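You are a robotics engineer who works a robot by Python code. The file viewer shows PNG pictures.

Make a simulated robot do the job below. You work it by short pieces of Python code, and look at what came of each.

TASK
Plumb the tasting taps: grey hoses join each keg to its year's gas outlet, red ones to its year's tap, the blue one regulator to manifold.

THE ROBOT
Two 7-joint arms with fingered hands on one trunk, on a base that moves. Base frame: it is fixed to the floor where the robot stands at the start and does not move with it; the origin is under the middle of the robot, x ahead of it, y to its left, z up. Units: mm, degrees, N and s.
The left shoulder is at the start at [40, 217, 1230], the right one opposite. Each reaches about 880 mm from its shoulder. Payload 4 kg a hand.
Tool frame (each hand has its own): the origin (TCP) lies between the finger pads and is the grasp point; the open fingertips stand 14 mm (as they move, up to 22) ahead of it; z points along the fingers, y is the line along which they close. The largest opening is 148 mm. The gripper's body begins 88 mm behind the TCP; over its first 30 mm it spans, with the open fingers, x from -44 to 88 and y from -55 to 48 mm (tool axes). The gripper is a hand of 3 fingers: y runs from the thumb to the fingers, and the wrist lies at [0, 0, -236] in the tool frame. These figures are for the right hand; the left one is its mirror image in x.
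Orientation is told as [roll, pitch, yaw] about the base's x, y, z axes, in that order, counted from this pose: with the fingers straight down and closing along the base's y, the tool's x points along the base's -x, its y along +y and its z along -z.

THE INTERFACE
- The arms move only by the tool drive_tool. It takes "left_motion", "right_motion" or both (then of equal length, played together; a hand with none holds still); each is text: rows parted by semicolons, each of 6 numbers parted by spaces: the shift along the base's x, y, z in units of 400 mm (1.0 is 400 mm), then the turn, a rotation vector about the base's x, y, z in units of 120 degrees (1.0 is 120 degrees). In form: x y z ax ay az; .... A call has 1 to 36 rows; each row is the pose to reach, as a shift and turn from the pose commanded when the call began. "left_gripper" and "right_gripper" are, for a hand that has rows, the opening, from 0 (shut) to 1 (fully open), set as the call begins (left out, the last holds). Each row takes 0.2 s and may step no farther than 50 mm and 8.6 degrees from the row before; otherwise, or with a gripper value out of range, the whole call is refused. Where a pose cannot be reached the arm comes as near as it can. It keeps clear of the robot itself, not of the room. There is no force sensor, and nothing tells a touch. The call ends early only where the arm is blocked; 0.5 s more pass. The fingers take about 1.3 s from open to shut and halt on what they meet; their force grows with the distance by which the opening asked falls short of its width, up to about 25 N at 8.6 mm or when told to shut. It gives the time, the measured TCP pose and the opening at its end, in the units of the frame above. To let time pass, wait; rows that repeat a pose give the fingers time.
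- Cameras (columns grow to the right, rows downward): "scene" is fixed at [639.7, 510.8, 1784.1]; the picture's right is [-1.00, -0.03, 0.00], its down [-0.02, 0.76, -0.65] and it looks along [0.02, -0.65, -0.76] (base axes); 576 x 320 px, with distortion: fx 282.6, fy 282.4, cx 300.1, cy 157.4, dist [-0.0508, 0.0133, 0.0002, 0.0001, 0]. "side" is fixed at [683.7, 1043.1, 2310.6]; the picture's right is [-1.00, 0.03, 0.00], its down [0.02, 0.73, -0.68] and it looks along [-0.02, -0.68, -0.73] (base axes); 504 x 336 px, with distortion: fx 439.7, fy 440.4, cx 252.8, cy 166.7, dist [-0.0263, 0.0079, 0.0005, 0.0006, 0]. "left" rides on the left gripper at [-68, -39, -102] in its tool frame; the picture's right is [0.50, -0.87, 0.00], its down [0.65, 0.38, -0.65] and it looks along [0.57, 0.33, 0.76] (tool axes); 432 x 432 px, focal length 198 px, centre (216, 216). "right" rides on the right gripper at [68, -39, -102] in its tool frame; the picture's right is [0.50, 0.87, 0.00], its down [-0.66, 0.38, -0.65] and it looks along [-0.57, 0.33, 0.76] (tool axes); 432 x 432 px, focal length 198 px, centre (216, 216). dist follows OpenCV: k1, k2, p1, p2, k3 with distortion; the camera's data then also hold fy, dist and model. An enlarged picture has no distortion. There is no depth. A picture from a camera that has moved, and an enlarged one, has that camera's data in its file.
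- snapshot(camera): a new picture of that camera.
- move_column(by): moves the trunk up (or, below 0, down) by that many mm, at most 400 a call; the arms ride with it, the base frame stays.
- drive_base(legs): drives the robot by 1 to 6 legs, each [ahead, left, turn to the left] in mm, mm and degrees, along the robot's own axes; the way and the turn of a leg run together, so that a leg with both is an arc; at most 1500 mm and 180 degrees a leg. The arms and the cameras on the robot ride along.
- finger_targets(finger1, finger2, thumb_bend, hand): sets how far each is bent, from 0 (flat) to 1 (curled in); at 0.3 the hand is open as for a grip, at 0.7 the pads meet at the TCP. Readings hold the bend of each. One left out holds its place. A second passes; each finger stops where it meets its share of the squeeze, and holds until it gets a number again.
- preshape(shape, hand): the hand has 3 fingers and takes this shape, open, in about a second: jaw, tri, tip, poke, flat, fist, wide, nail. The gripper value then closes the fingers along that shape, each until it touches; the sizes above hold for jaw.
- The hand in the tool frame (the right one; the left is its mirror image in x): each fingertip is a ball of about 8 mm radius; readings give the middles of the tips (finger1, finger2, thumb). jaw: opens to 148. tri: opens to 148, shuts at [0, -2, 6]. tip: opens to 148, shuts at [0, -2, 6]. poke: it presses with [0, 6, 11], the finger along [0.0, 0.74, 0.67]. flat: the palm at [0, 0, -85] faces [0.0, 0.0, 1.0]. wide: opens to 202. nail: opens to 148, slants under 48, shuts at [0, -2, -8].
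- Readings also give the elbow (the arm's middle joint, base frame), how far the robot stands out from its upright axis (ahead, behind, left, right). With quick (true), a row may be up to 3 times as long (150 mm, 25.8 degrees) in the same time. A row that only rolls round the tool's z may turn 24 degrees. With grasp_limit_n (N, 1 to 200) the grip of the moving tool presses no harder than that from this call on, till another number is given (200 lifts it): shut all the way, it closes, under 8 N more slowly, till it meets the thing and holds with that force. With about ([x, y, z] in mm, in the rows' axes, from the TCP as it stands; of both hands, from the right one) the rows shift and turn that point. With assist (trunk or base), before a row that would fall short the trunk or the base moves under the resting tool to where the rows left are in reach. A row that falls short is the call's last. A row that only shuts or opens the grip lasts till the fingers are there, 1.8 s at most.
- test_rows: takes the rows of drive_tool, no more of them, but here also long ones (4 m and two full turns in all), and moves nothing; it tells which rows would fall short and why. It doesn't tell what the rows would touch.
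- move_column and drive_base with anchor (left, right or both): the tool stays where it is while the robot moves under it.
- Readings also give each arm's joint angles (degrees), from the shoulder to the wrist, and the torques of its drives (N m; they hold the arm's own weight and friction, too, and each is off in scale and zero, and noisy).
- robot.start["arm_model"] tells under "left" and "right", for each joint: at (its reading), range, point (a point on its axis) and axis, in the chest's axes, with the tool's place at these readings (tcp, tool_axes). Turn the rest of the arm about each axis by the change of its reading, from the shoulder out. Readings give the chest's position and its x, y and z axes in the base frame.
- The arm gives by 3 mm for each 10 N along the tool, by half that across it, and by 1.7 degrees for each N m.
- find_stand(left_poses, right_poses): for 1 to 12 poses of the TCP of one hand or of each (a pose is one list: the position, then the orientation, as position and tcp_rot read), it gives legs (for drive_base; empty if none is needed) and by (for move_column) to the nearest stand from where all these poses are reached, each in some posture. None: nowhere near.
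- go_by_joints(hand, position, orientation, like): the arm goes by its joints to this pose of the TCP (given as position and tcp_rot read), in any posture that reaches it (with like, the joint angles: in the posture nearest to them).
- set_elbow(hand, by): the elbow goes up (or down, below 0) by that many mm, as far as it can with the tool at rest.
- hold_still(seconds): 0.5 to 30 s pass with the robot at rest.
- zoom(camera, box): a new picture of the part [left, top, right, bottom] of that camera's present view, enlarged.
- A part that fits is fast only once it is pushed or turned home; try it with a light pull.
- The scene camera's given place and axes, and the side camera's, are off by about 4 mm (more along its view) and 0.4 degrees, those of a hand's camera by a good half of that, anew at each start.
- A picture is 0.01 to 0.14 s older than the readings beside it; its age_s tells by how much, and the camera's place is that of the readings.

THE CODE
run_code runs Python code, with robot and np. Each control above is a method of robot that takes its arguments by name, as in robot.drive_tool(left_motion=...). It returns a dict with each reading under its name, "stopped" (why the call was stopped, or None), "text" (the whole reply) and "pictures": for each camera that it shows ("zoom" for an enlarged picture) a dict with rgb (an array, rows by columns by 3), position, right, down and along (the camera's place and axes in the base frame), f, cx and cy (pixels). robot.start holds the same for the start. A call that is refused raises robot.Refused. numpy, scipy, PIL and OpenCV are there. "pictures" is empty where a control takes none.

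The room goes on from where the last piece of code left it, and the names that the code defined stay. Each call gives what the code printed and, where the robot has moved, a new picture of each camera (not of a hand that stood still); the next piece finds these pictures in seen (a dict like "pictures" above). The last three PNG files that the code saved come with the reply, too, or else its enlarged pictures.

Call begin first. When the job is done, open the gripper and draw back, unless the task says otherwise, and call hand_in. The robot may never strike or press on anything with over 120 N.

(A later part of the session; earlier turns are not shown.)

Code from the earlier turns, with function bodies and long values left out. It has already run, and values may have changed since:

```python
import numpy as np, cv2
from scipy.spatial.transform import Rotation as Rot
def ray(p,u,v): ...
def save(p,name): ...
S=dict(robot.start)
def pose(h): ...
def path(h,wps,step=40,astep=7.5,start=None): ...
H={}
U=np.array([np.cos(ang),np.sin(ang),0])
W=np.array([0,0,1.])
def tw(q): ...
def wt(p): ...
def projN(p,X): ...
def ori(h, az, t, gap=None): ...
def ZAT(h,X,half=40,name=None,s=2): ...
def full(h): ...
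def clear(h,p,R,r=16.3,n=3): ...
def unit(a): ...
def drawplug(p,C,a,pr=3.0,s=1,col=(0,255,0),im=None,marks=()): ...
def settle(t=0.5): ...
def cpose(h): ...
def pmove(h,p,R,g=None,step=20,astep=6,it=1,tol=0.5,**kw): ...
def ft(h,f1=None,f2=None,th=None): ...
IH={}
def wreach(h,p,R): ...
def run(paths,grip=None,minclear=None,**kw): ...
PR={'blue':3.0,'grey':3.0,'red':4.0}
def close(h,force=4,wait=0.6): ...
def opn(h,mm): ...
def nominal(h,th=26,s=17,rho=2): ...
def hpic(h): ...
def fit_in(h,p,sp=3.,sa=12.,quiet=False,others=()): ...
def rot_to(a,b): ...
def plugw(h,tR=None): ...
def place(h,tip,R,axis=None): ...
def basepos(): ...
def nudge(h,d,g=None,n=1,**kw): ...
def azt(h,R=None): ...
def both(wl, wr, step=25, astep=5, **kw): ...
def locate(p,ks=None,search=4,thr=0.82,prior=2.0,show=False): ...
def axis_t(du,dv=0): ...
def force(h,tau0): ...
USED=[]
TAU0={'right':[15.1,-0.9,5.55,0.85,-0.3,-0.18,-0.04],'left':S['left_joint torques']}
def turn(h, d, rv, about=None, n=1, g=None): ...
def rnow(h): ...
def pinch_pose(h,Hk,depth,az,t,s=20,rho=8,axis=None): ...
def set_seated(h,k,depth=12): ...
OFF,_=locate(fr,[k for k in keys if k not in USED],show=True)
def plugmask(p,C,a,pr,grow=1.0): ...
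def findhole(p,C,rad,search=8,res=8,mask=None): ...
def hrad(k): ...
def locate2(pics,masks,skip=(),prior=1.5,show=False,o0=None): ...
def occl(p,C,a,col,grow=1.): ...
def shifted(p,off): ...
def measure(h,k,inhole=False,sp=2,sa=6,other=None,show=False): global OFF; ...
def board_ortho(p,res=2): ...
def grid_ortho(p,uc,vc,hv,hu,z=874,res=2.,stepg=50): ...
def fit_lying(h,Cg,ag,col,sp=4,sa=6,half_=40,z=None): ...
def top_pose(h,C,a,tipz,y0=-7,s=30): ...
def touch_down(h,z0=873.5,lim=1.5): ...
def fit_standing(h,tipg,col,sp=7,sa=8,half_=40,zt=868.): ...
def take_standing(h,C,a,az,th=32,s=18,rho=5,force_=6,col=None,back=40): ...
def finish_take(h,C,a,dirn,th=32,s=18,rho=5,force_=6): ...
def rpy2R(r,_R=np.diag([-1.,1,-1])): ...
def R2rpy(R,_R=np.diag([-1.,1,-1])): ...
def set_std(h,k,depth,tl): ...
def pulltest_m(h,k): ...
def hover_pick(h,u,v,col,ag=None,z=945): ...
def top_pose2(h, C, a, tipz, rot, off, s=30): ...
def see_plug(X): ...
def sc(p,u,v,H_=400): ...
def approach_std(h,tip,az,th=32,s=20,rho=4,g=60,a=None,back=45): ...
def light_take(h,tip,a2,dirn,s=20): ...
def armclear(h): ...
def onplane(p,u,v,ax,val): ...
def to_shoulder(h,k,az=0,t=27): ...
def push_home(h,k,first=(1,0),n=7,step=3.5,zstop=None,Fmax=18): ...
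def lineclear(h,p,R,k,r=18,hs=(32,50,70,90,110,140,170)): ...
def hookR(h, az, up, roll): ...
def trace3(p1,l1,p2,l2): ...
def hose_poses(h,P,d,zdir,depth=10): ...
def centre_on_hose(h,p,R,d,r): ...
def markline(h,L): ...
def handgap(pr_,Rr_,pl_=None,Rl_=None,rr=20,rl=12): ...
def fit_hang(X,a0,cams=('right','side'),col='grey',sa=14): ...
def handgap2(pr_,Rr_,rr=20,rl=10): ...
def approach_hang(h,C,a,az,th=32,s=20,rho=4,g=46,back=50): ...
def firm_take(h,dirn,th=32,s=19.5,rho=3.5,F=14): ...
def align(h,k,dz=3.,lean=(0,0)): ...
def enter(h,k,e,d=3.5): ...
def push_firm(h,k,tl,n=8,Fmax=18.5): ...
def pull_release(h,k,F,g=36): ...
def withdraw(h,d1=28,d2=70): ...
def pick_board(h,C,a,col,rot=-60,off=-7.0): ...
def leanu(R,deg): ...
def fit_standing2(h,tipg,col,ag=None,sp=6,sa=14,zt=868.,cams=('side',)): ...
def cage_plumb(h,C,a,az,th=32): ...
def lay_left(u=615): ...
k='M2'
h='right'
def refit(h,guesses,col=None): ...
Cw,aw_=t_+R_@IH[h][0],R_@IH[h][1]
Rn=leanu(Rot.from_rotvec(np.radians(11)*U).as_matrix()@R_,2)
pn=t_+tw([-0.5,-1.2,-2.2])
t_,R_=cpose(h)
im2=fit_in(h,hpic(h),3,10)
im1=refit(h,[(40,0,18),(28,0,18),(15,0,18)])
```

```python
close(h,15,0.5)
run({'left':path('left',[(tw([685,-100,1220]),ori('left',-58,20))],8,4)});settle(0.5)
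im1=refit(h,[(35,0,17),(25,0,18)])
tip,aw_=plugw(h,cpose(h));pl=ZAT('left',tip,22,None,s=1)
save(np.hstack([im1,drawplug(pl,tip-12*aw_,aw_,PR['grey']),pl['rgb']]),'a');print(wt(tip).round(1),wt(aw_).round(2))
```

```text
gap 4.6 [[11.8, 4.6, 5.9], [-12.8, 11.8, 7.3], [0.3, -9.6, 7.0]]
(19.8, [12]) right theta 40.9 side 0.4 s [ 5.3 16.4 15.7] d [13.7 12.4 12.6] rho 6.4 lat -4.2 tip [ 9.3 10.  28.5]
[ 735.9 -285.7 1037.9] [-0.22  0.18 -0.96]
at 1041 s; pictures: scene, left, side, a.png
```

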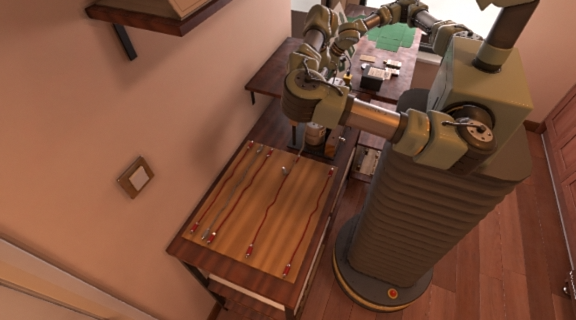

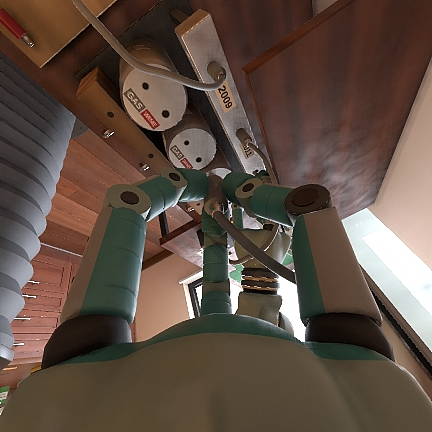

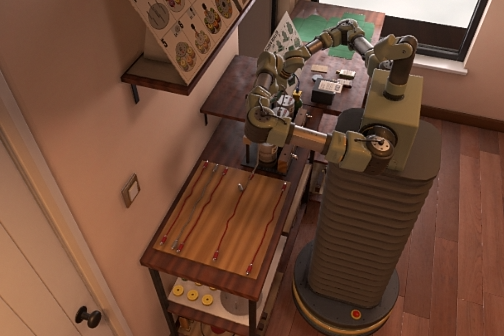

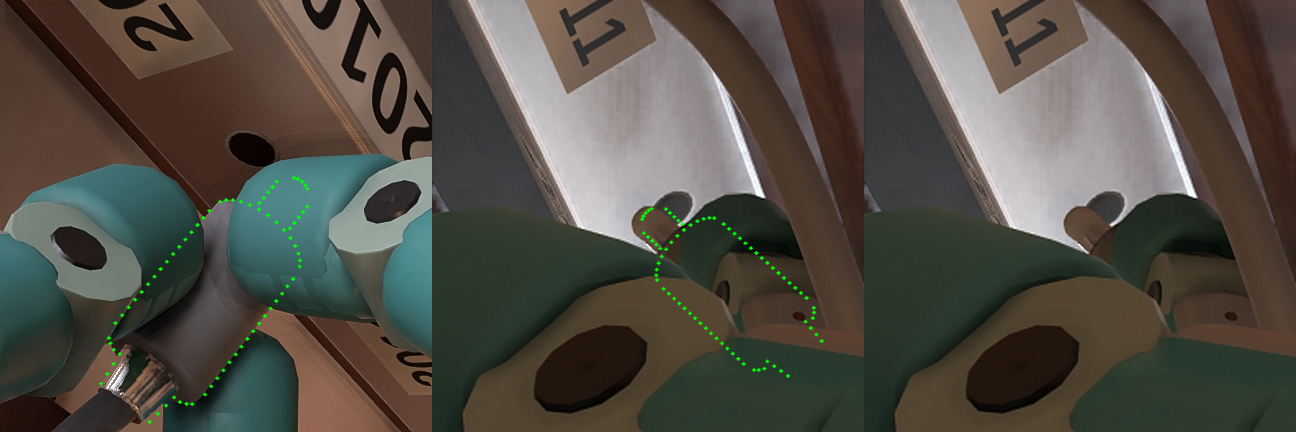

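```python
t_,R_=cpose(h);p_,R_=place(h,H[k]+tw([0.5,0,3.5]),Rot.from_rotvec(np.radians(10)*W).as_matrix()@R_,axis_t(-1));print(np.round(azt(h,R_)),clear(h,p_-W*8,R_,r=14),lineclear(h,p_-W*12,R_,'K2g',r=14))
pmove(h,p_,R_,step=4,astep=3,it=0)
e,tl,im1=measure(h,k,sa=5,other='left');save(np.hstack([im1,ZAT('left',H[k]+W*5,18,None,s=1)['rgb']]),'a')
```

```text
[12. 40.  1.] [('shelf', 2.7), ('man', 3.6), ('keg2', 30.2)] [29, 27, 28, 23, 8, -10, 7]
t 1043 (35.9, [6, 20]) tip-hole [2.1 6.8 3.3] tilt [0.  7.2] off [ 1.3 -0.3  0.8] 1 True tcp [ 733.7 -295.1 1069.6] F [ 2.   0.4 -0.2]
right theta 38.4 side -6.5 s [ 8.  16.4 18.7] d [16.6 11.5 13.5] rho 8.8 lat -4.5 tip [ 5.8 12.8 31.4]
at 1043 s; pictures: scene, right, side, a.png
```

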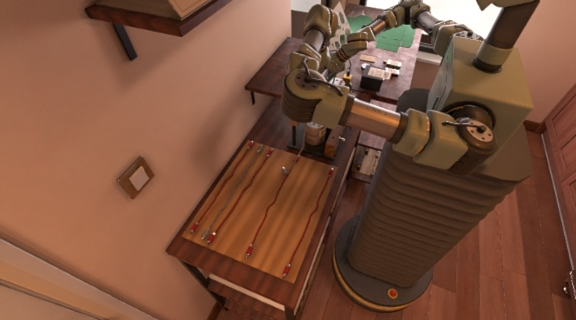

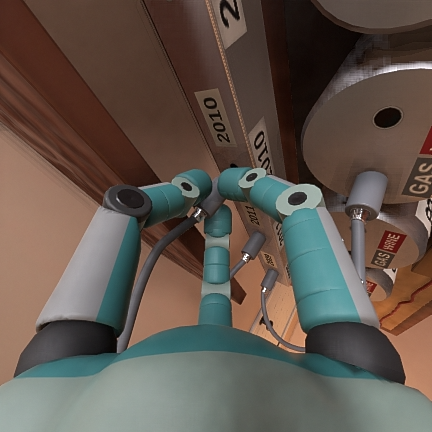

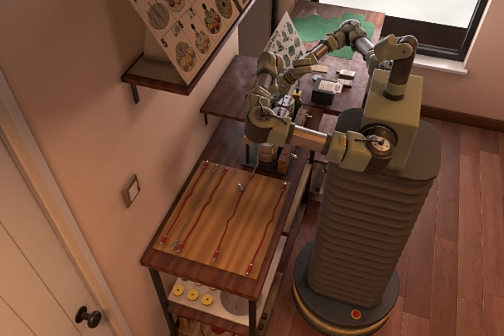

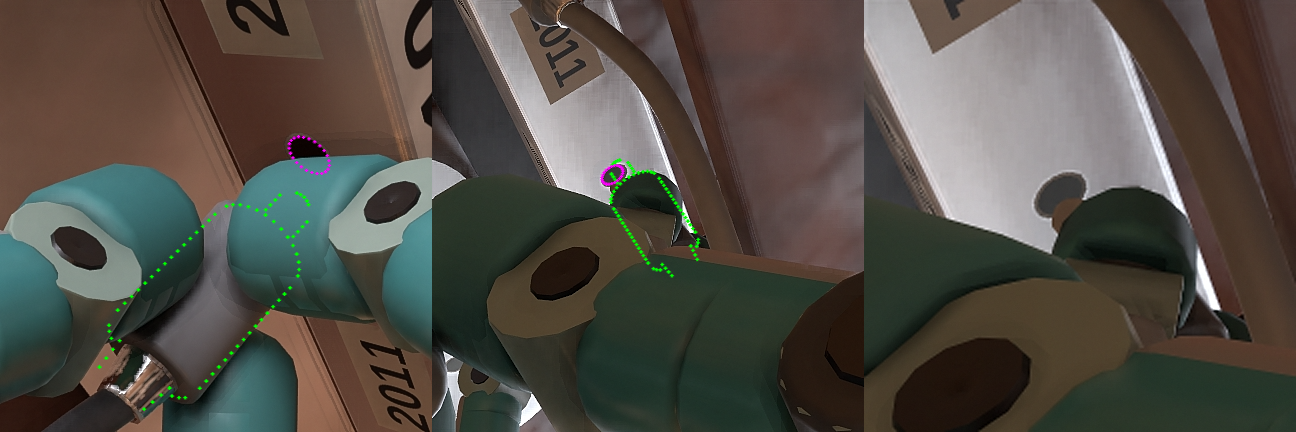

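```python
im1=refit(h,[(40,0,16),(35,0,17),(42,3,16)])
tip,aw_=plugw(h,cpose(h));print(wt(tip-H[k]).round(1),wt(aw_).round(2))
pl=ZAT('left',H[k]+W*5,18,None,s=1);print(projN(pl,np.array([H[k],tip,H[k]+W*3.5])).round())
for z_ in (0,2,3.5,5):
    o_,d_=ray(pl,201,211);o2,d2=ray(pl,196,194);Ph=o2+d2*(H[k][2]-o2[2])/d2[2];Pt=o_+d_*(H[k][2]+z_-o_[2])/d_[2];print(z_,wt(Pt-Ph).round(1))
save(np.hstack([im1,drawplug(pl,tip-12*aw_,aw_,PR['grey'])]),'a')
```

```text
(21.0, [10]) right theta 37.9 side -4.8 s [ 5.4 14.2 15.9] d [12.5 14.3 11. ] rho 4.1 lat -2.5 tip [ 8.6 10.5 27.6]
[0.7 2.5 6.2] [ 0.02  0.1  -0.99]
[[199. 195.]
 [215. 207.]
 [208. 208.]]
0 [-0.3 -4.   0. ]
2 [-0.6 -1.9  2. ]
3.5 [-0.8 -0.2  3.5]
5 [-1.   1.4  5. ]
at 1043 s; pictures: a.png
```

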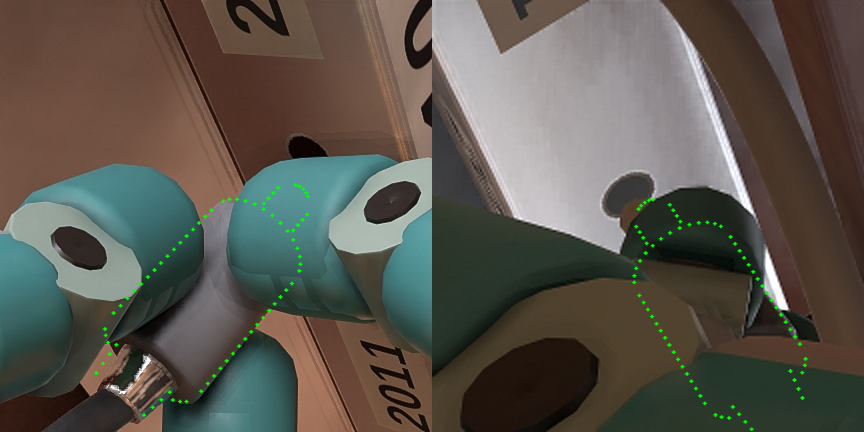

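```python
TAU0[h]=S[h+'_joint torques'];ims=[]
nudge(h,tw([0.9,-1.1,-3]));ims.append(ZAT('left',H[k]+W*5,14,None,s=1)['rgb']);print(wt(cpose(h)[0]).round(1),force(h,TAU0[h]))
for i in range(2):
    nudge(h,tw([0,0,-2.5]));ims.append(ZAT('left',H[k]+W*5,14,None,s=1)['rgb']);print(wt(cpose(h)[0]).round(1),force(h,TAU0[h]))
save(np.hstack(ims),'a')
```

```text
[ 735.1 -297.  1066.4] [-0.7  0.1  0.3]
[ 734.1 -297.1 1064.7] [-0.3 -0.6  0.2]
[ 734.7 -295.9 1062.7] [-1.2 -1.2  3.3]
at 1045 s; pictures: scene, right, side, a.png
```

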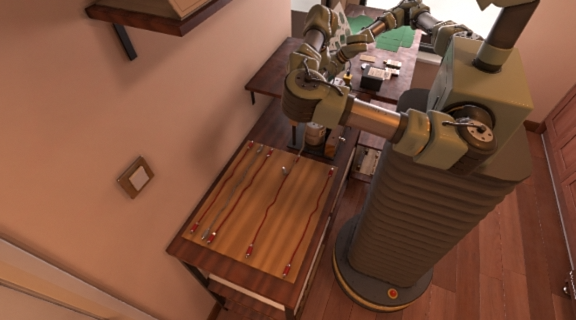

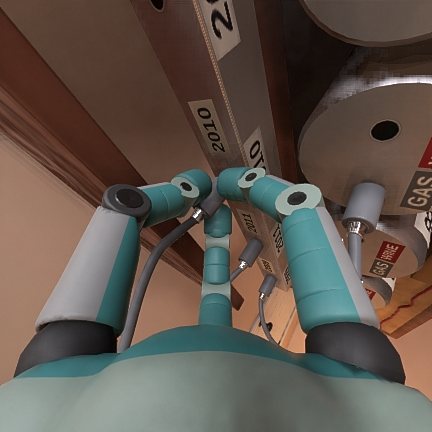

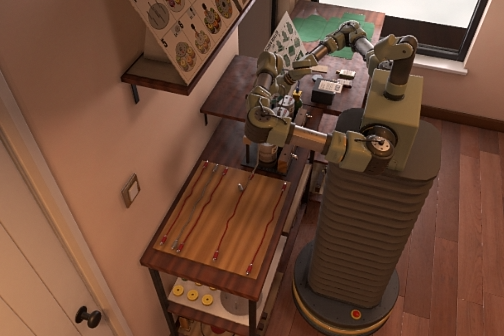

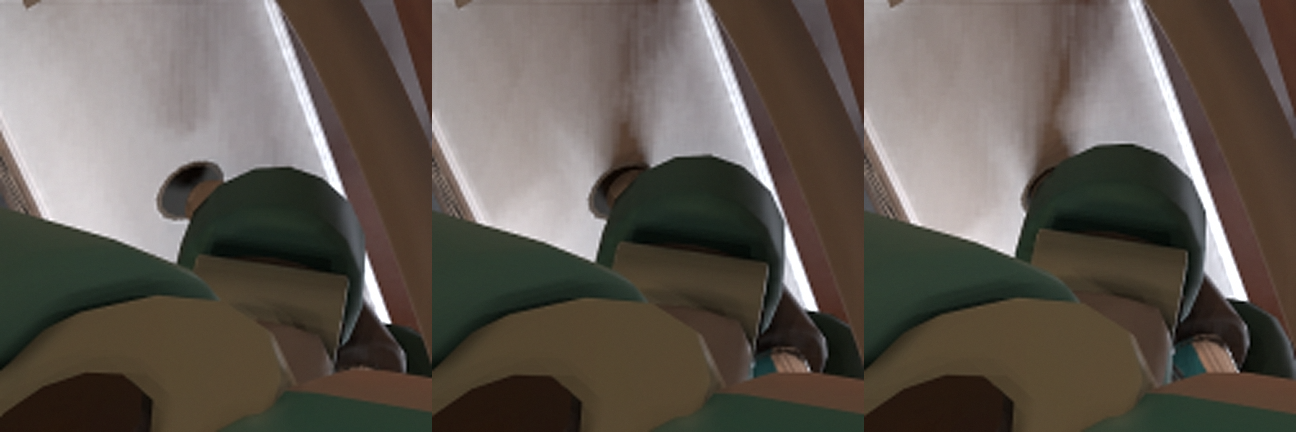

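```python
close(h,22,0)
for i in range(4):
    nudge(h,tw([0,0,-3.5]));F_=force(h,TAU0[h]);print(wt(cpose(h)[0]).round(1),F_,S['right_fingertips'])
    if F_[2]>11:break
e,tl,im=measure(h,k,True,sp=2,sa=5);save(np.hstack([im,ZAT('left',H[k]+W*5,20,None,s=1)['rgb']]),'a');print(clear(h,*cpose(h),r=13))
```

```text
gap 5.1 [[10.4, 5.1, 6.2], [-13.8, 10.9, 8.4], [0.7, -10.0, 6.2]]
[ 735.  -297.  1059.9] [-3.  -1.1  5.2] [[9.3, 4.9, 4.9], [-13.8, 10.9, 8.4], [0.7, -10.0, 6.2]]
[ 734.7 -296.4 1056. ] [-3.4 -1.   6.7] [[9.3, 4.9, 4.9], [-13.8, 10.9, 8.4], [0.7, -10.0, 6.2]]
[ 734.2 -296.9 1055.9] [-2.1 -0.4  8.9] [[9.3, 4.0, 4.4], [-13.8, 10.9, 8.4], [0.7, -10.0, 6.2]]
[ 733.7 -295.7 1055.8] [-3.2 -2.1 13.1] [[7.7, 4.5, 5.0], [-13.8, 10.9, 8.4], [0.7, -10.0, 6.2]]
t 1049 (17.2, [6]) tip-hole [-0.   0.2 -7.5] tilt [-0.2  1.7] off [0.1 1.2 0.8] 1 False tcp [ 733.6 -296.9 1055. ] F [-3.2 -2.1 13.1]
right theta 40.5 side -1.1 s [ 6.  13.1 13.9] d [12.4 13.1 12.4] rho 5.9 lat -3.4 tip [ 8.   9.1 26.4]
[('man', -0.7), ('shelf', 5.4), ('keg2', 25.3)]
at 1049 s; pictures: scene, right, side, a.png
```

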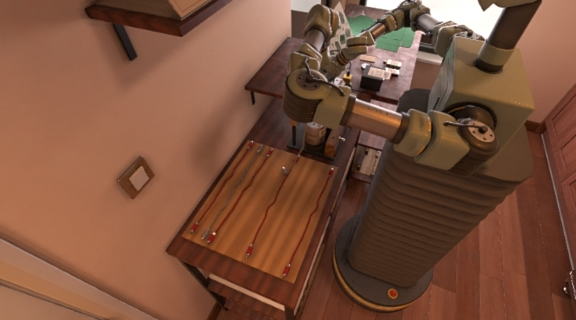

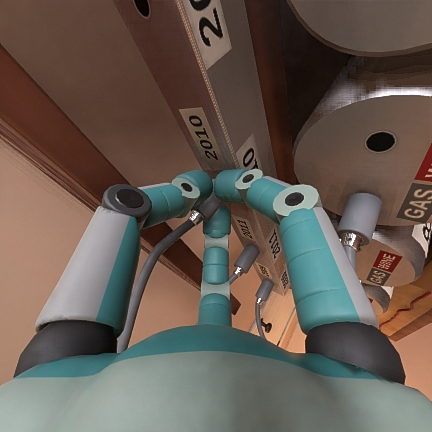

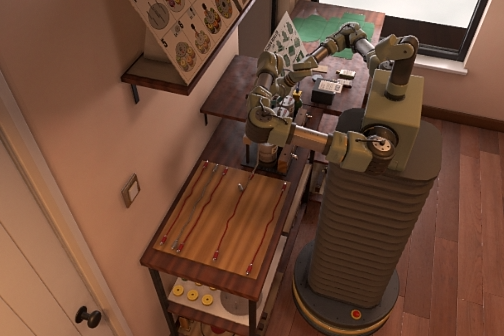

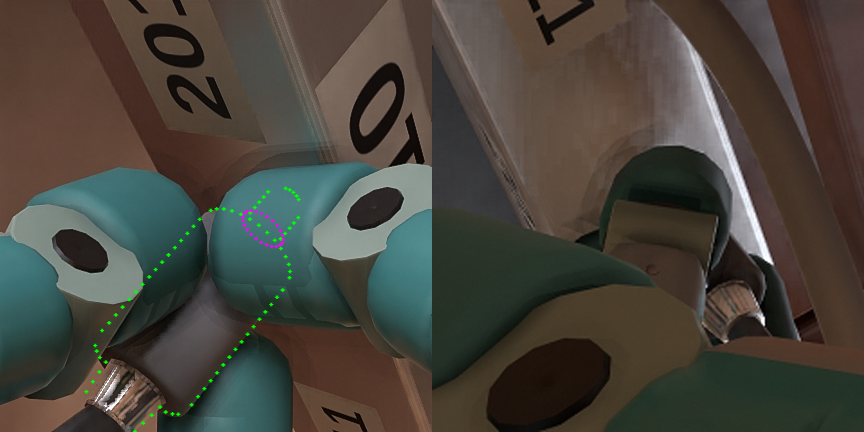

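```python
nudge(h,[0,0,7.5],n=2);print(force(h,TAU0[h]))
nudge(h,[0,0,0],g=26/148)
set_std(h,k,7.5,[0,0]);e,tl,im1=measure(h,k,True,sp=2,sa=6);dep=-e[2]
pp_,Rp=pinch_pose(h,H[k]+OFF,dep,3,28,s=33.5,rho=5.5,axis=axis_t(*(tl*0.7)));print(wt(pp_).round(1),clear(h,pp_,Rp,r=21))
print(pmove(h,pp_,Rp,step=4,astep=3));set_std(h,k,dep,tl)
e,tl,im2=measure(h,k,True,sp=2,sa=6);save(np.hstack([im1,im2]),'a')
```

```text
[-1.6  0.1  0.6]
t 1052 (33.6, [36]) tip-hole [-0.3 -0.3 -7.9] tilt [-2.3 -1. ] off [ 0.3 -0.2 -0.1] 1 False tcp [ 735.7 -296.7 1058.4] F [3.  0.7 4.3]
right theta 42.6 side 1.1 s [ 2.5 21.9 21.1] d [19.9 16.2 23. ] rho 4.5 lat -4.3 tip [11.7 11.  27.9]
[ 734.8 -291.5 1075.1] [('shelf', -0.3), ('man', 16.8), ('keg2', 44.0)]
(np.float64(1.7488634547032178), np.float64(0.15068660649646), None)
t 1055 (36.2, [48]) tip-hole [-0.  -0.2 -7.8] tilt [-1.1  0. ] off [ 0.  -0.6  1. ] 2 False tcp [ 735.1 -291.3 1075.7] F [-0.1  0.1 -1.8]
right theta 29.1 side 0.0 s [20.6 36.2 36.1] d [22.9 19.3 18.4] rho 4.6 lat 0.6 tip [15.4  8.2 45.7]
at 1055 s; pictures: scene, right, side, a.png
```

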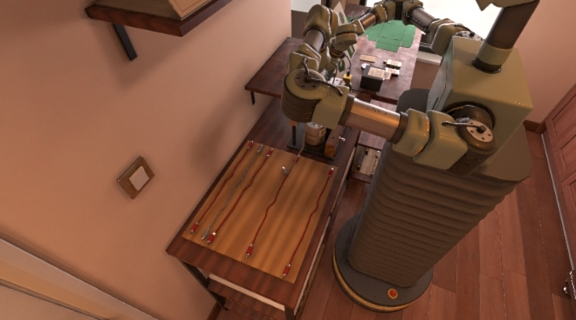

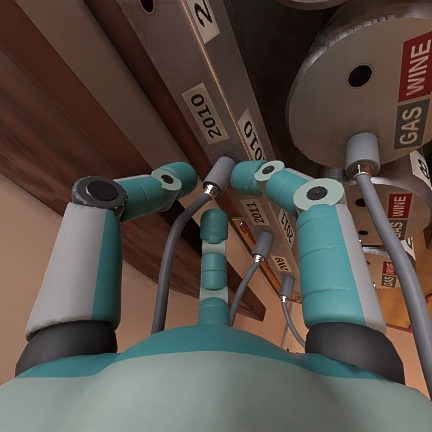

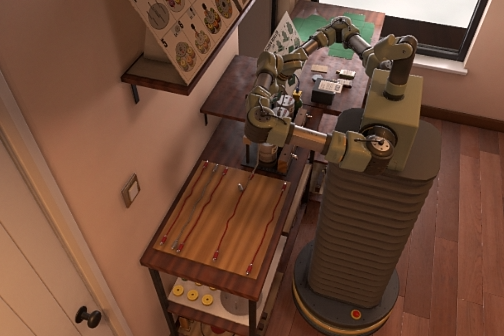

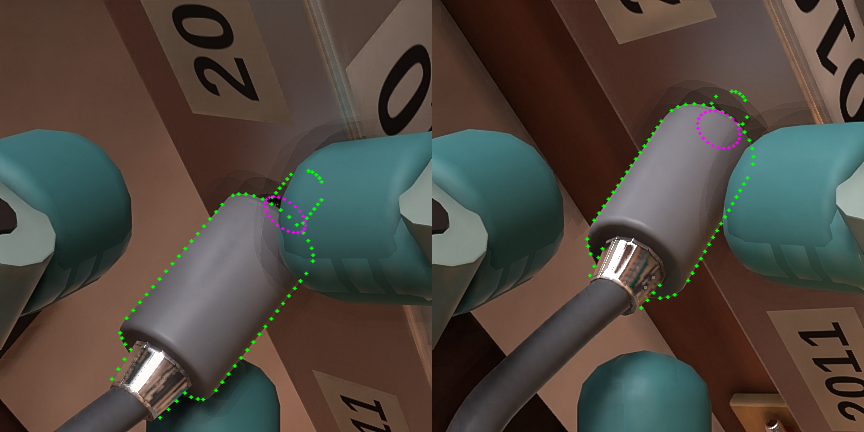

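```python
nudge(h,tw([-0.6,0,0]),grasp_limit_n=25)
ft(h,.67,.665,.665);TAU0[h]=S[h+'_joint torques'];ft(h,None,.685,.685)
save(push_home(h,k,first=(0.5,0),Fmax=16.5),'a')
```

```text
None [0.67, 0.66, 0.66] r [14.  15.5 15.1] [[12.3, 6.7, 5.6], [-13.6, 7.4, 5.6], [0.0, -15.1, 5.7]]
None [0.67, 0.68, 0.67] r [14.  11.8 12.8] [[12.3, 6.7, 5.6], [-10.2, 5.9, 5.9], [0.6, -12.8, 5.8]]
t 1059 (23.3, [23]) tip-hole [-0.4 -0.  -8.2] tilt [-1.4 -1.8] off [0.5 0.1 0.1] 3 False tcp [ 735.2 -290.  1072.5] F [ 0.3 -0.4  1.9]
right theta 29.5 side 1.9 s [21.9 31.8 31.1] d [16.2 10.6  9.9] rho 4.3 lat 0.4 tip [15.3  6.8 43. ]
t 1060 (25.0, [24]) tip-hole [-0.4 -0.1 -8.2] tilt [-1.6 -2.2] off [ 0.6 -0.6  0.3] 3 False tcp [ 735.6 -289.1 1071. ] F [-0.5  1.3  6.3]
right theta 29.9 side 2.3 s [20.3 31.1 30.1] d [15.8 10.1 10.1] rho 3.9 lat 1.1 tip [15.6  5.8 41.4]
t 1061 (20.7, [20]) tip-hole [-0.7 -0.5 -9.8] tilt [-3.6 -3.6] off [0.3 1.  0.5] 3 False tcp [ 736.8 -291.2 1070.7] F [-0.6 -2.5 12.5]
right theta 32.3 side 3.5 s [20.5 31.  29.4] d [15.6 11.1 11. ] rho 3.9 lat -1.8 tip [16.5  8.6 41.7]
t 1062 (23.5, [22]) tip-hole [ -0.5  -0.4 -11.4] tilt [-2.8 -1.6] off [ 0.7 -0.4  0.9] 3 False tcp [ 736.4 -290.1 1067.9] F [-0.6 -0.9 12.4]
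right theta 31.5 side 1.5 s [19.7 28.9 29.1] d [15.1 10.8 10.4] rho 3.7 lat 0.8 tip [16.2  7.2 40.9]
t 1063 (24.4, [23]) tip-hole [ -0.6  -0.4 -12. ] tilt [-3.  -1.8] off [0.7 0.2 0.7] 3 False tcp [ 736.7 -290.3 1066.9] F [-2.  -2.1 17.5]
right theta 31.9 side 1.8 s [20.3 29.5 29. ] d [15.  11.9 10.9] rho 3.4 lat 0.4 tip [16.3  7.5 40.2]
at 1063 s; pictures: scene, right, side, a.png
```

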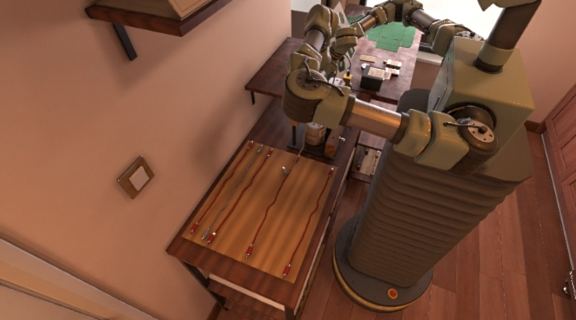

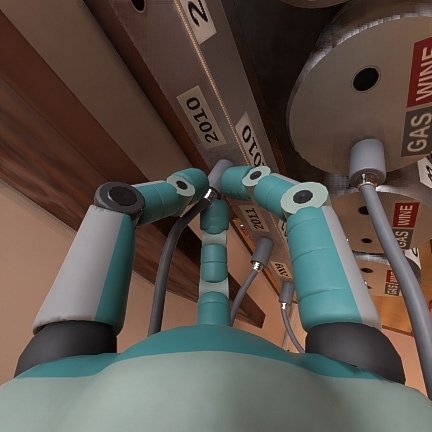

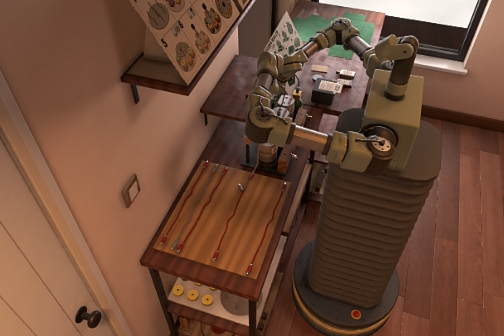

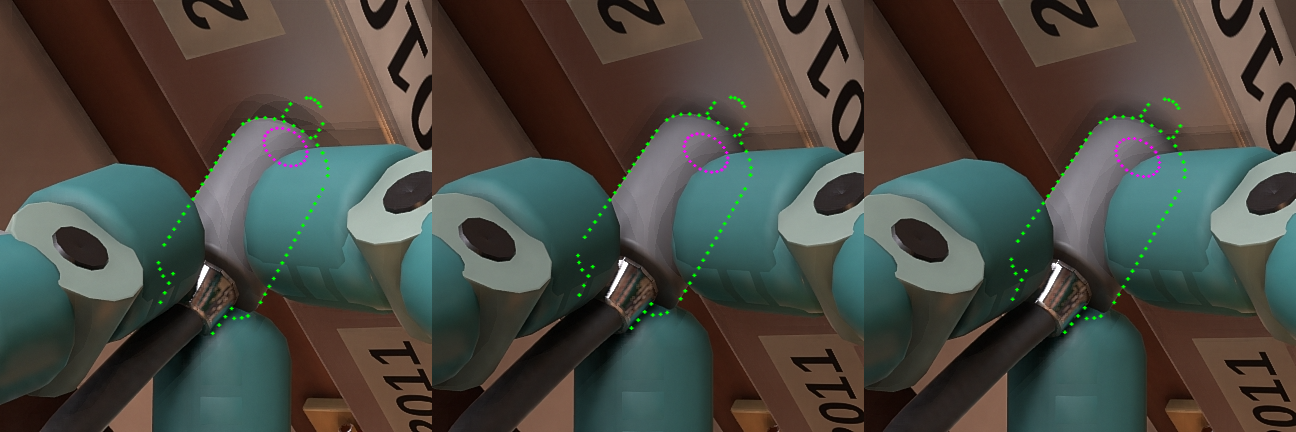

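```python
nudge(h,[0,0,10],n=3)
e,tl,im=pulltest_m(h,k);USED.append(k);save(np.hstack([im,full(h)['rgb']]),'a')
```

```text
None [0.57, 0.62, 0.62] r [31.2 22.6 23.8] [[27.0, 15.6, 5.5], [-19.6, 11.2, 6.1], [0.0, -23.8, 5.9]]
None [0.57, 0.63, 0.69] r [31.2 18.6 10. ] [[27.0, 15.6, 5.5], [-15.3, 10.5, 9.6], [-0.4, -10.0, 6.1]]
pull 1.3 [-0.7  0.7 -5.1]
pull 3.3 [-1.1  1.1 -7.1]
None [0.6, 0.59, 0.61] r [26.  26.  25.3] [[22.5, 13.0, 6.1], [-22.8, 12.5, 10.7], [0.0, -25.3, 6.1]]
t 1074 (38.8, [46]) tip-hole [ -0.3  -0.5 -11.7] tilt [-1.8 -2.7] off [-0.6  0.1  0.8] 2 False tcp [ 731.9 -290.6 1058.6] F [-2.6  6.  -1.1]
right theta 28.6 side 2.9 s [ 5.2 21.2 22.6] d [29.9 23.  22.7] rho 8.1 lat -0.4 tip [ 7.6  2.8 35.5]
at 1074 s; pictures: scene, right, side, a.png
```

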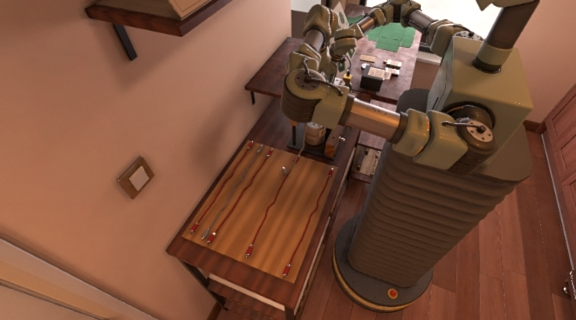

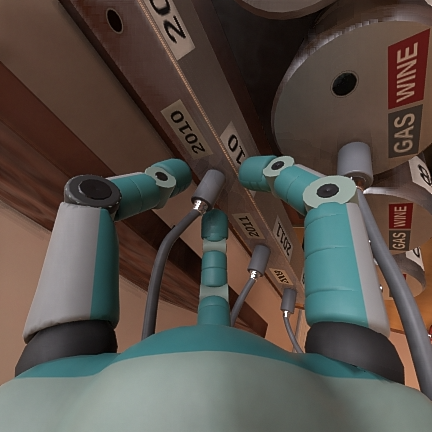

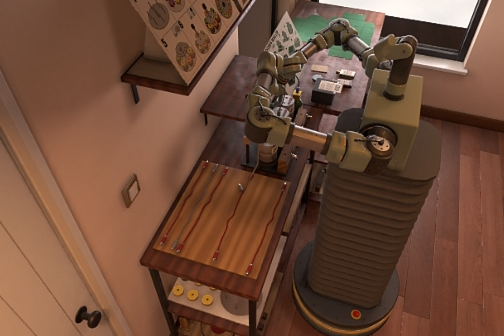

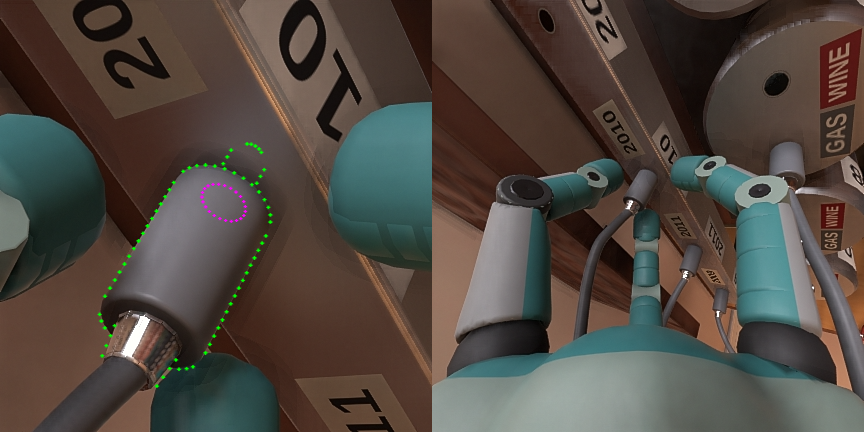

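```python
t_,R_=pose(h)
run({h:path(h,[(t_+tw([-24,0,8]),None),(t_+tw([-32,-50,28]),None)],10,5)});im0=full(h)['rgb']
run({h:path(h,[(t_+tw([-70,-75,60]),None),(tw([575,-380,1125]),ori(h,30,18))],15,5)})
save(np.hstack([im0,full(h)['rgb'],fit_in('left',hpic('left'),3,10)]),'a')
```

```text
(24.9, [16]) left theta 10.2 side -1.7 s [13.8 17.9 17.7] d [11.8 13.3 13.5] rho -1.5 lat 1.0 tip [-5.4  3.3 33. ]
at 1080 s; pictures: scene, right, side, a.png
```

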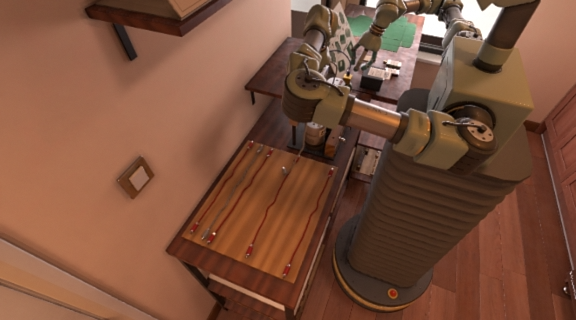

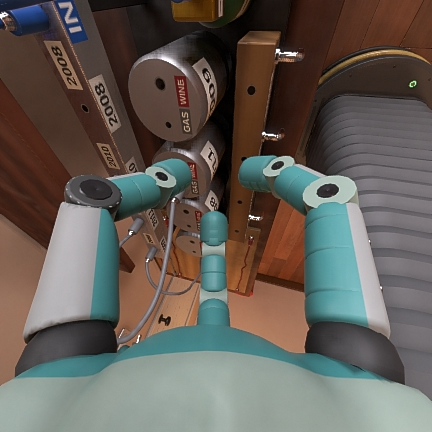

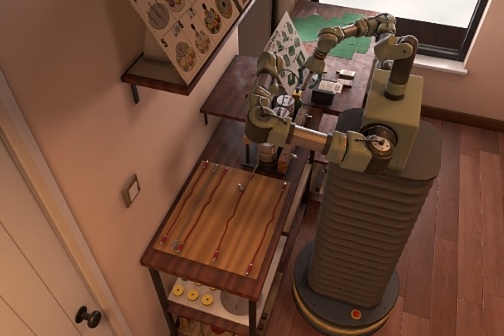

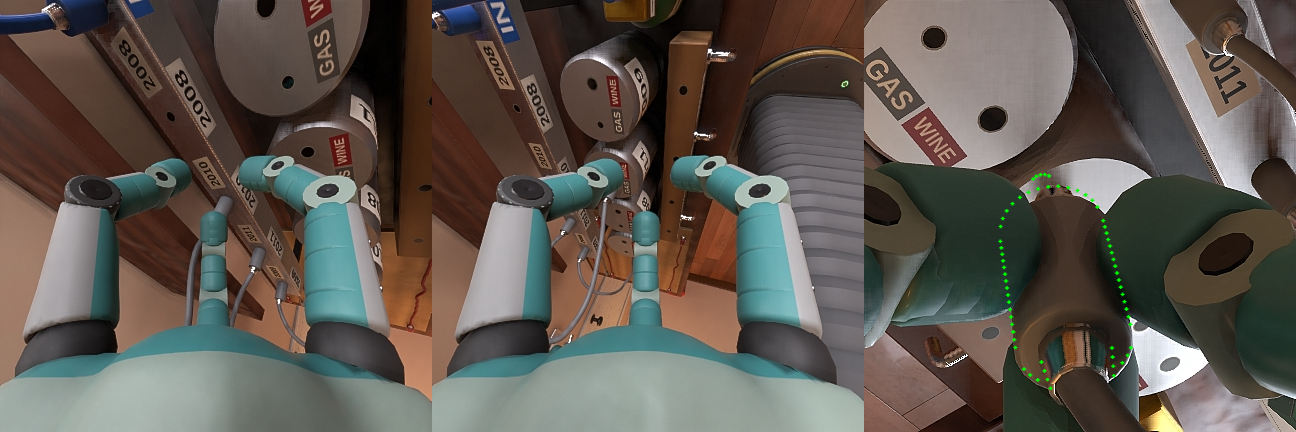

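```python
h='left';k='K0g'
pM,RM=place(h,H[k]+tw([0,0,12]),ori(h,-80,10),axis_t(0));print(np.round(azt(h,RM)),clear(h,pM,RM),round(wreach(h,pM,RM)))
run({h:path(h,[(pM+tw([-5,5,70]),RM),(pM,RM)],12,4)});settle(0.5);TAU0[h]=S[h+'_joint torques']
e,tl,im=measure(h,k,sa=8);save(np.hstack([im,full('right')['rgb']]),'a')
```

```text
[-80.  10.  -2.] [('keg0', 28.2), ('man', 35.9), ('shelf', 38.3)] 495
t 1084 (12.4, [10]) tip-hole [-1.8 -4.4 11.6] tilt [ 3.4 -8.9] off [ 0.2  0.2 -0.2] 1 True tcp [ 659.8  -83.7 1054.7] F [0. 0. 0.]
left theta 0.8 side -3.3 s [15.6 16.8 16. ] d [11.7 12.7 14.8] rho -1.7 lat 2.1 tip [-1.6  1.5 33.4]
at 1084 s; pictures: scene, left, side, a.png
```

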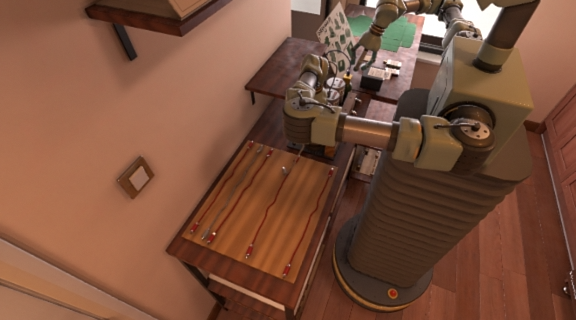

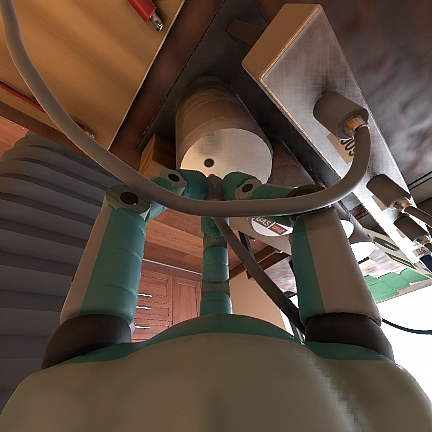

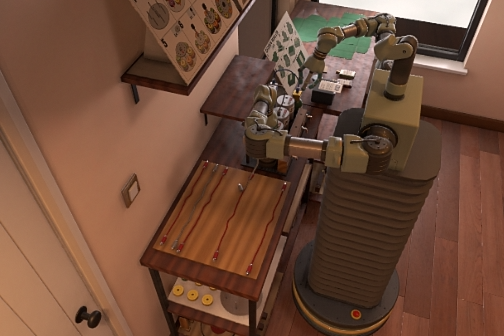

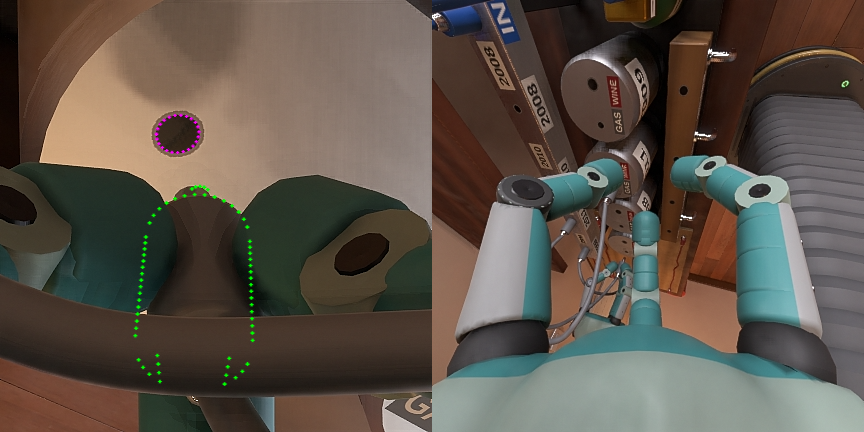

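```python
IH[h]=nominal(h,6,17,0)
pM,RM=place(h,H[k]+tw([0,0,12]),ori(h,-42,6),axis_t(0));print(np.round(azt(h,RM)),clear(h,pM,RM))
run({h:path(h,[(pM,RM)],12,4)});settle(0.5);TAU0[h]=S[h+'_joint torques']
im0=refit(h,[(8,0,17),(2,-3,16)])
e,tl,im=measure(h,k,sa=6);save(np.hstack([im,full(h)['rgb']]),'a')
```

```text
[-42.   6.  -0.] [('keg0', 30.7), ('man', 38.2), ('shelf', 52.4)]
(27.5, [14]) left theta 4.4 side -1.9 s [17.2 19.7 19. ] d [13.9 10.7 14.5] rho 0.1 lat 2.8 tip [-1.   2.7 35.7]
t 1087 (28.6, [17]) tip-hole [-0.4 -2.7 13.3] tilt [3.1 0.4] off [-0.2  0.3  0.3] 3 True tcp [ 660.3  -83.4 1059.1] F [0. 0. 0.]
left theta 4.0 side -2.3 s [17.4 19.9 19. ] d [14.  10.4 14.6] rho 0.2 lat 3.1 tip [-0.8  2.6 35.8]
at 1087 s; pictures: scene, left, side, a.png
```

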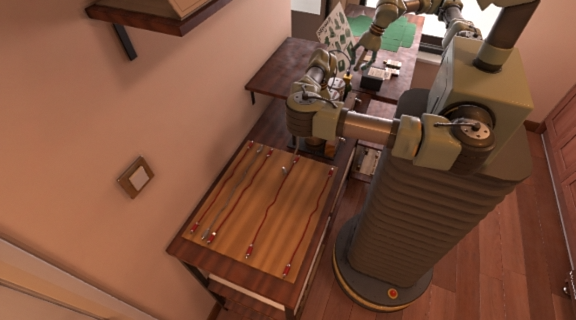

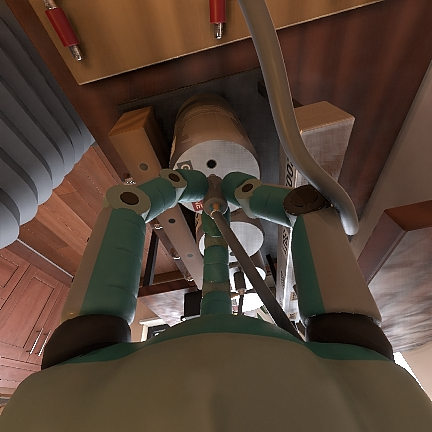

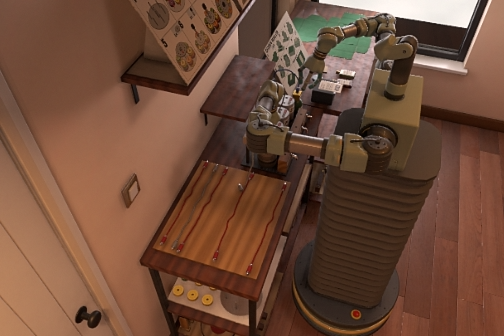

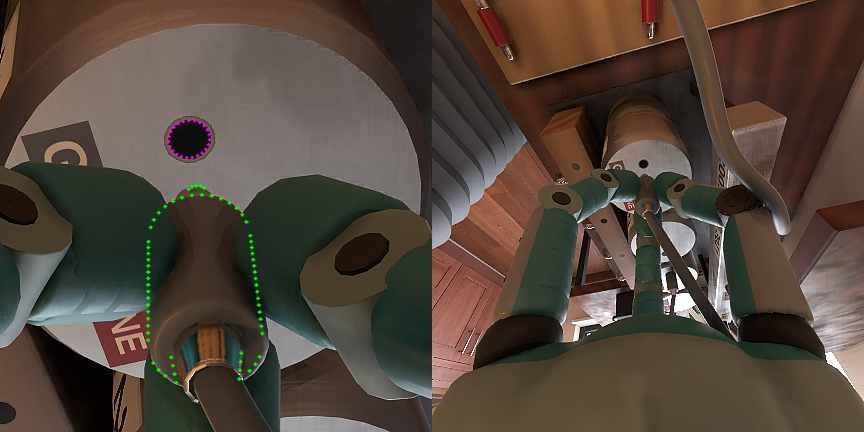

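```python
def balance(h,w=0.5):
    # shift the in-hand estimate along the camera ray so the three finger distances even out
    Ct,at=IH[h];sg=1 if h=='right' else -1;r=unit(Ct-np.array([68*sg,-39,-102]));t=np.array(S[h+'_fingertips']);best=[]
    for s in np.linspace(-4,4,33):
        d=np.linalg.norm(np.cross(t-(Ct+s*r),at),axis=1);best.append(((d[1]+0.7-(d[0]+d[2])/2)**2,s))
    s=min(best)[1]*w;IH[h]=(Ct+s*r,at);return wt(pose(h)[1]@(s*r))
print(balance(h))
e,tl,im=align(h,k);de=balance(h);print(de,e+de);e=e+de;save(im,'a')
```

```text
[0.09997713 1.01585336 1.42145929]
t 1088 (28.4, [16]) tip-hole [-0.1  0.   2.6] tilt [-0.3  0.6] off [ 0.   1.1 -1.2] 1 False tcp [ 662.6  -81.5 1046.8] F [ 0.2 -0.  -0.2]
left theta 4.8 side -2.6 s [15.7 18.5 17.6] d [13.5 11.2 14.2] rho -0.2 lat 2.4 tip [-1.7  2.3 34.3]
[0.11506239 0.66037619 0.90348709] [0.06395646 0.69627844 3.51465104]
at 1088 s; pictures: scene, left, side, a.png
```

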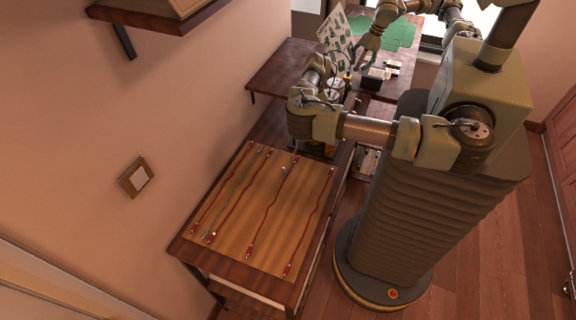

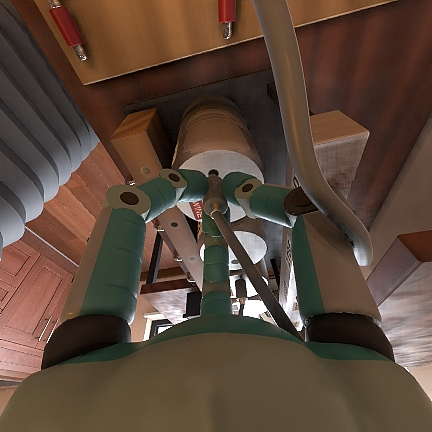

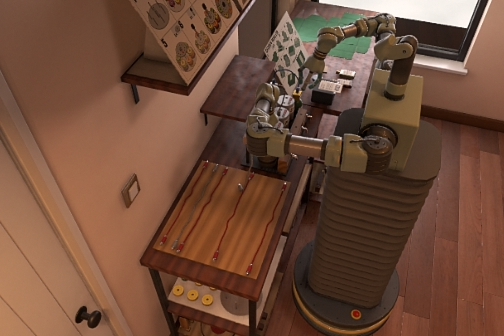

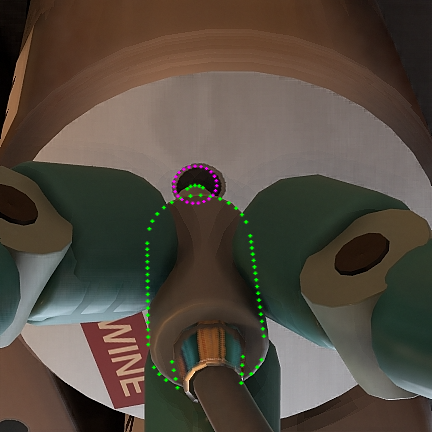

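```python
e[0]-=0.4;e[1]*=0.6
e,tl,im=enter(h,k,e,d=4);save(im,'a')
```

```text
t 1089 (26.6, [18]) tip-hole [-0.1 -0.1 -2.6] tilt [-3.  -2.7] off [-0.1  0.6 -0.6] 1 False tcp [ 663.1  -82.3 1039. ] F [-0.2 -1.5  0.1]
left theta 4.5 side 1.7 s [13.2 15.1 15.8] d [12.5 13.5 12.9] rho -1.2 lat 0.3 tip [-2.3  2.6 31.6]
at 1089 s; pictures: scene, left, side, a.png
```

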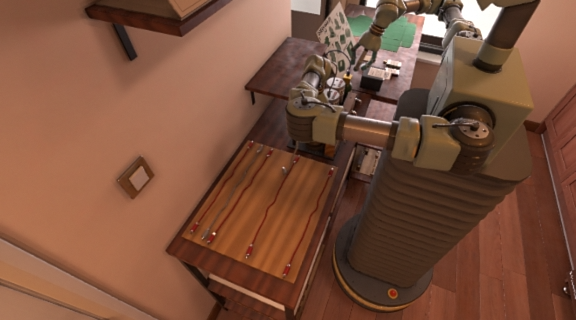

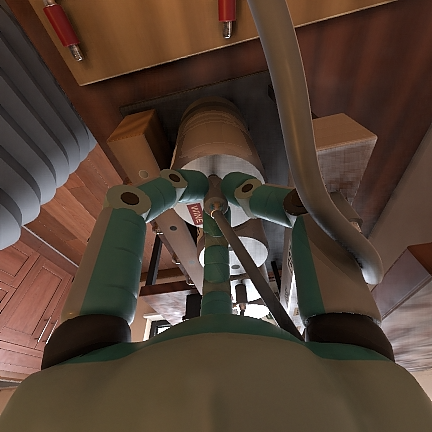

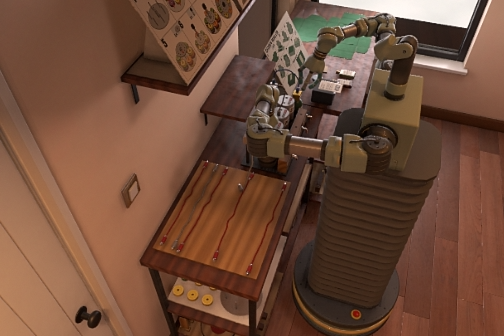

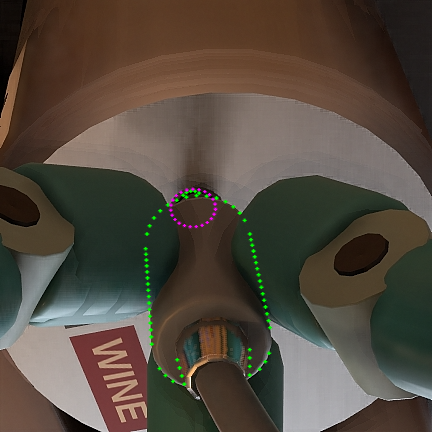

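```python
e,F_,im=push_firm(h,k,tl*0.5);save(im,'a')
```

```text
gap 13.7 [[-11.5, 7.4, 5.5], [9.7, 5.4, 4.3], [-0.1, -10.9, 4.0]]
t 1091 (24.0, [15]) tip-hole [ 0.   0.1 -7.3] tilt [-0.8  1.1] off [-0.2  0.9 -0.8] 1 False tcp [ 662.8  -82.4 1035.1] F [ 0.3 -1.3  4.1]
left theta 5.5 side -2.7 s [13.7 17.2 16.6] d [13.   9.8 12.8] rho -0.7 lat 1.8 tip [-2.5  2.1 32.4]
t 1092 (23.0, [18]) tip-hole [ 0.2  0.6 -8.2] tilt [0.5 4.4] off [-0.1  0.   0. ] 1 False tcp [ 662.4  -83.2 1033.4] F [ 0.1 -0.3  9.8]
left theta 6.9 side -5.9 s [12.7 17.1 15.4] d [13.1  9.5 13. ] rho -0.6 lat 2.0 tip [-3.5  1.2 31.5]
t 1092 (23.7, [13]) tip-hole [-0.1  0.4 -9.8] tilt [-1.2  2.4] off [-0.1 -0.5  0.6] 1 False tcp [ 663.   -82.5 1032. ] F [-0.9 -0.4 13.5]
left theta 6.9 side -3.5 s [13.9 16.9 16. ] d [13.2  9.6 13. ] rho -0.7 lat 2.0 tip [-3.1  2.3 31.7]
t 1093 (22.4, [14]) tip-hole [ -0.4  -0.1 -13.4] tilt [-1.8 -0.4] off [ 0.5  0.  -0.3] 1 False tcp [ 662.6  -83.4 1027.6] F [-1.7  0.  13. ]
left theta 5.4 side -0.9 s [14.5 15.6 15.5] d [12.  11.3 12.2] rho -1.6 lat 0.6 tip [-3.3  2.2 30.9]
t 1093 (23.1, [14]) tip-hole [ -0.2   0.4 -12.3] tilt [-1.1  1.9] off [-0.2 -0.2  0.3] 1 False tcp [ 662.6  -83.8 1027.1] F [ 0.1 -0.8 18.4]
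left theta 6.7 side -3.0 s [11.9 14.4 13.6] d [11.8 11.2 12.3] rho -1.6 lat 0.7 tip [-4.   1.7 29.2]
at 1093 s; pictures: scene, left, side, a.png
```

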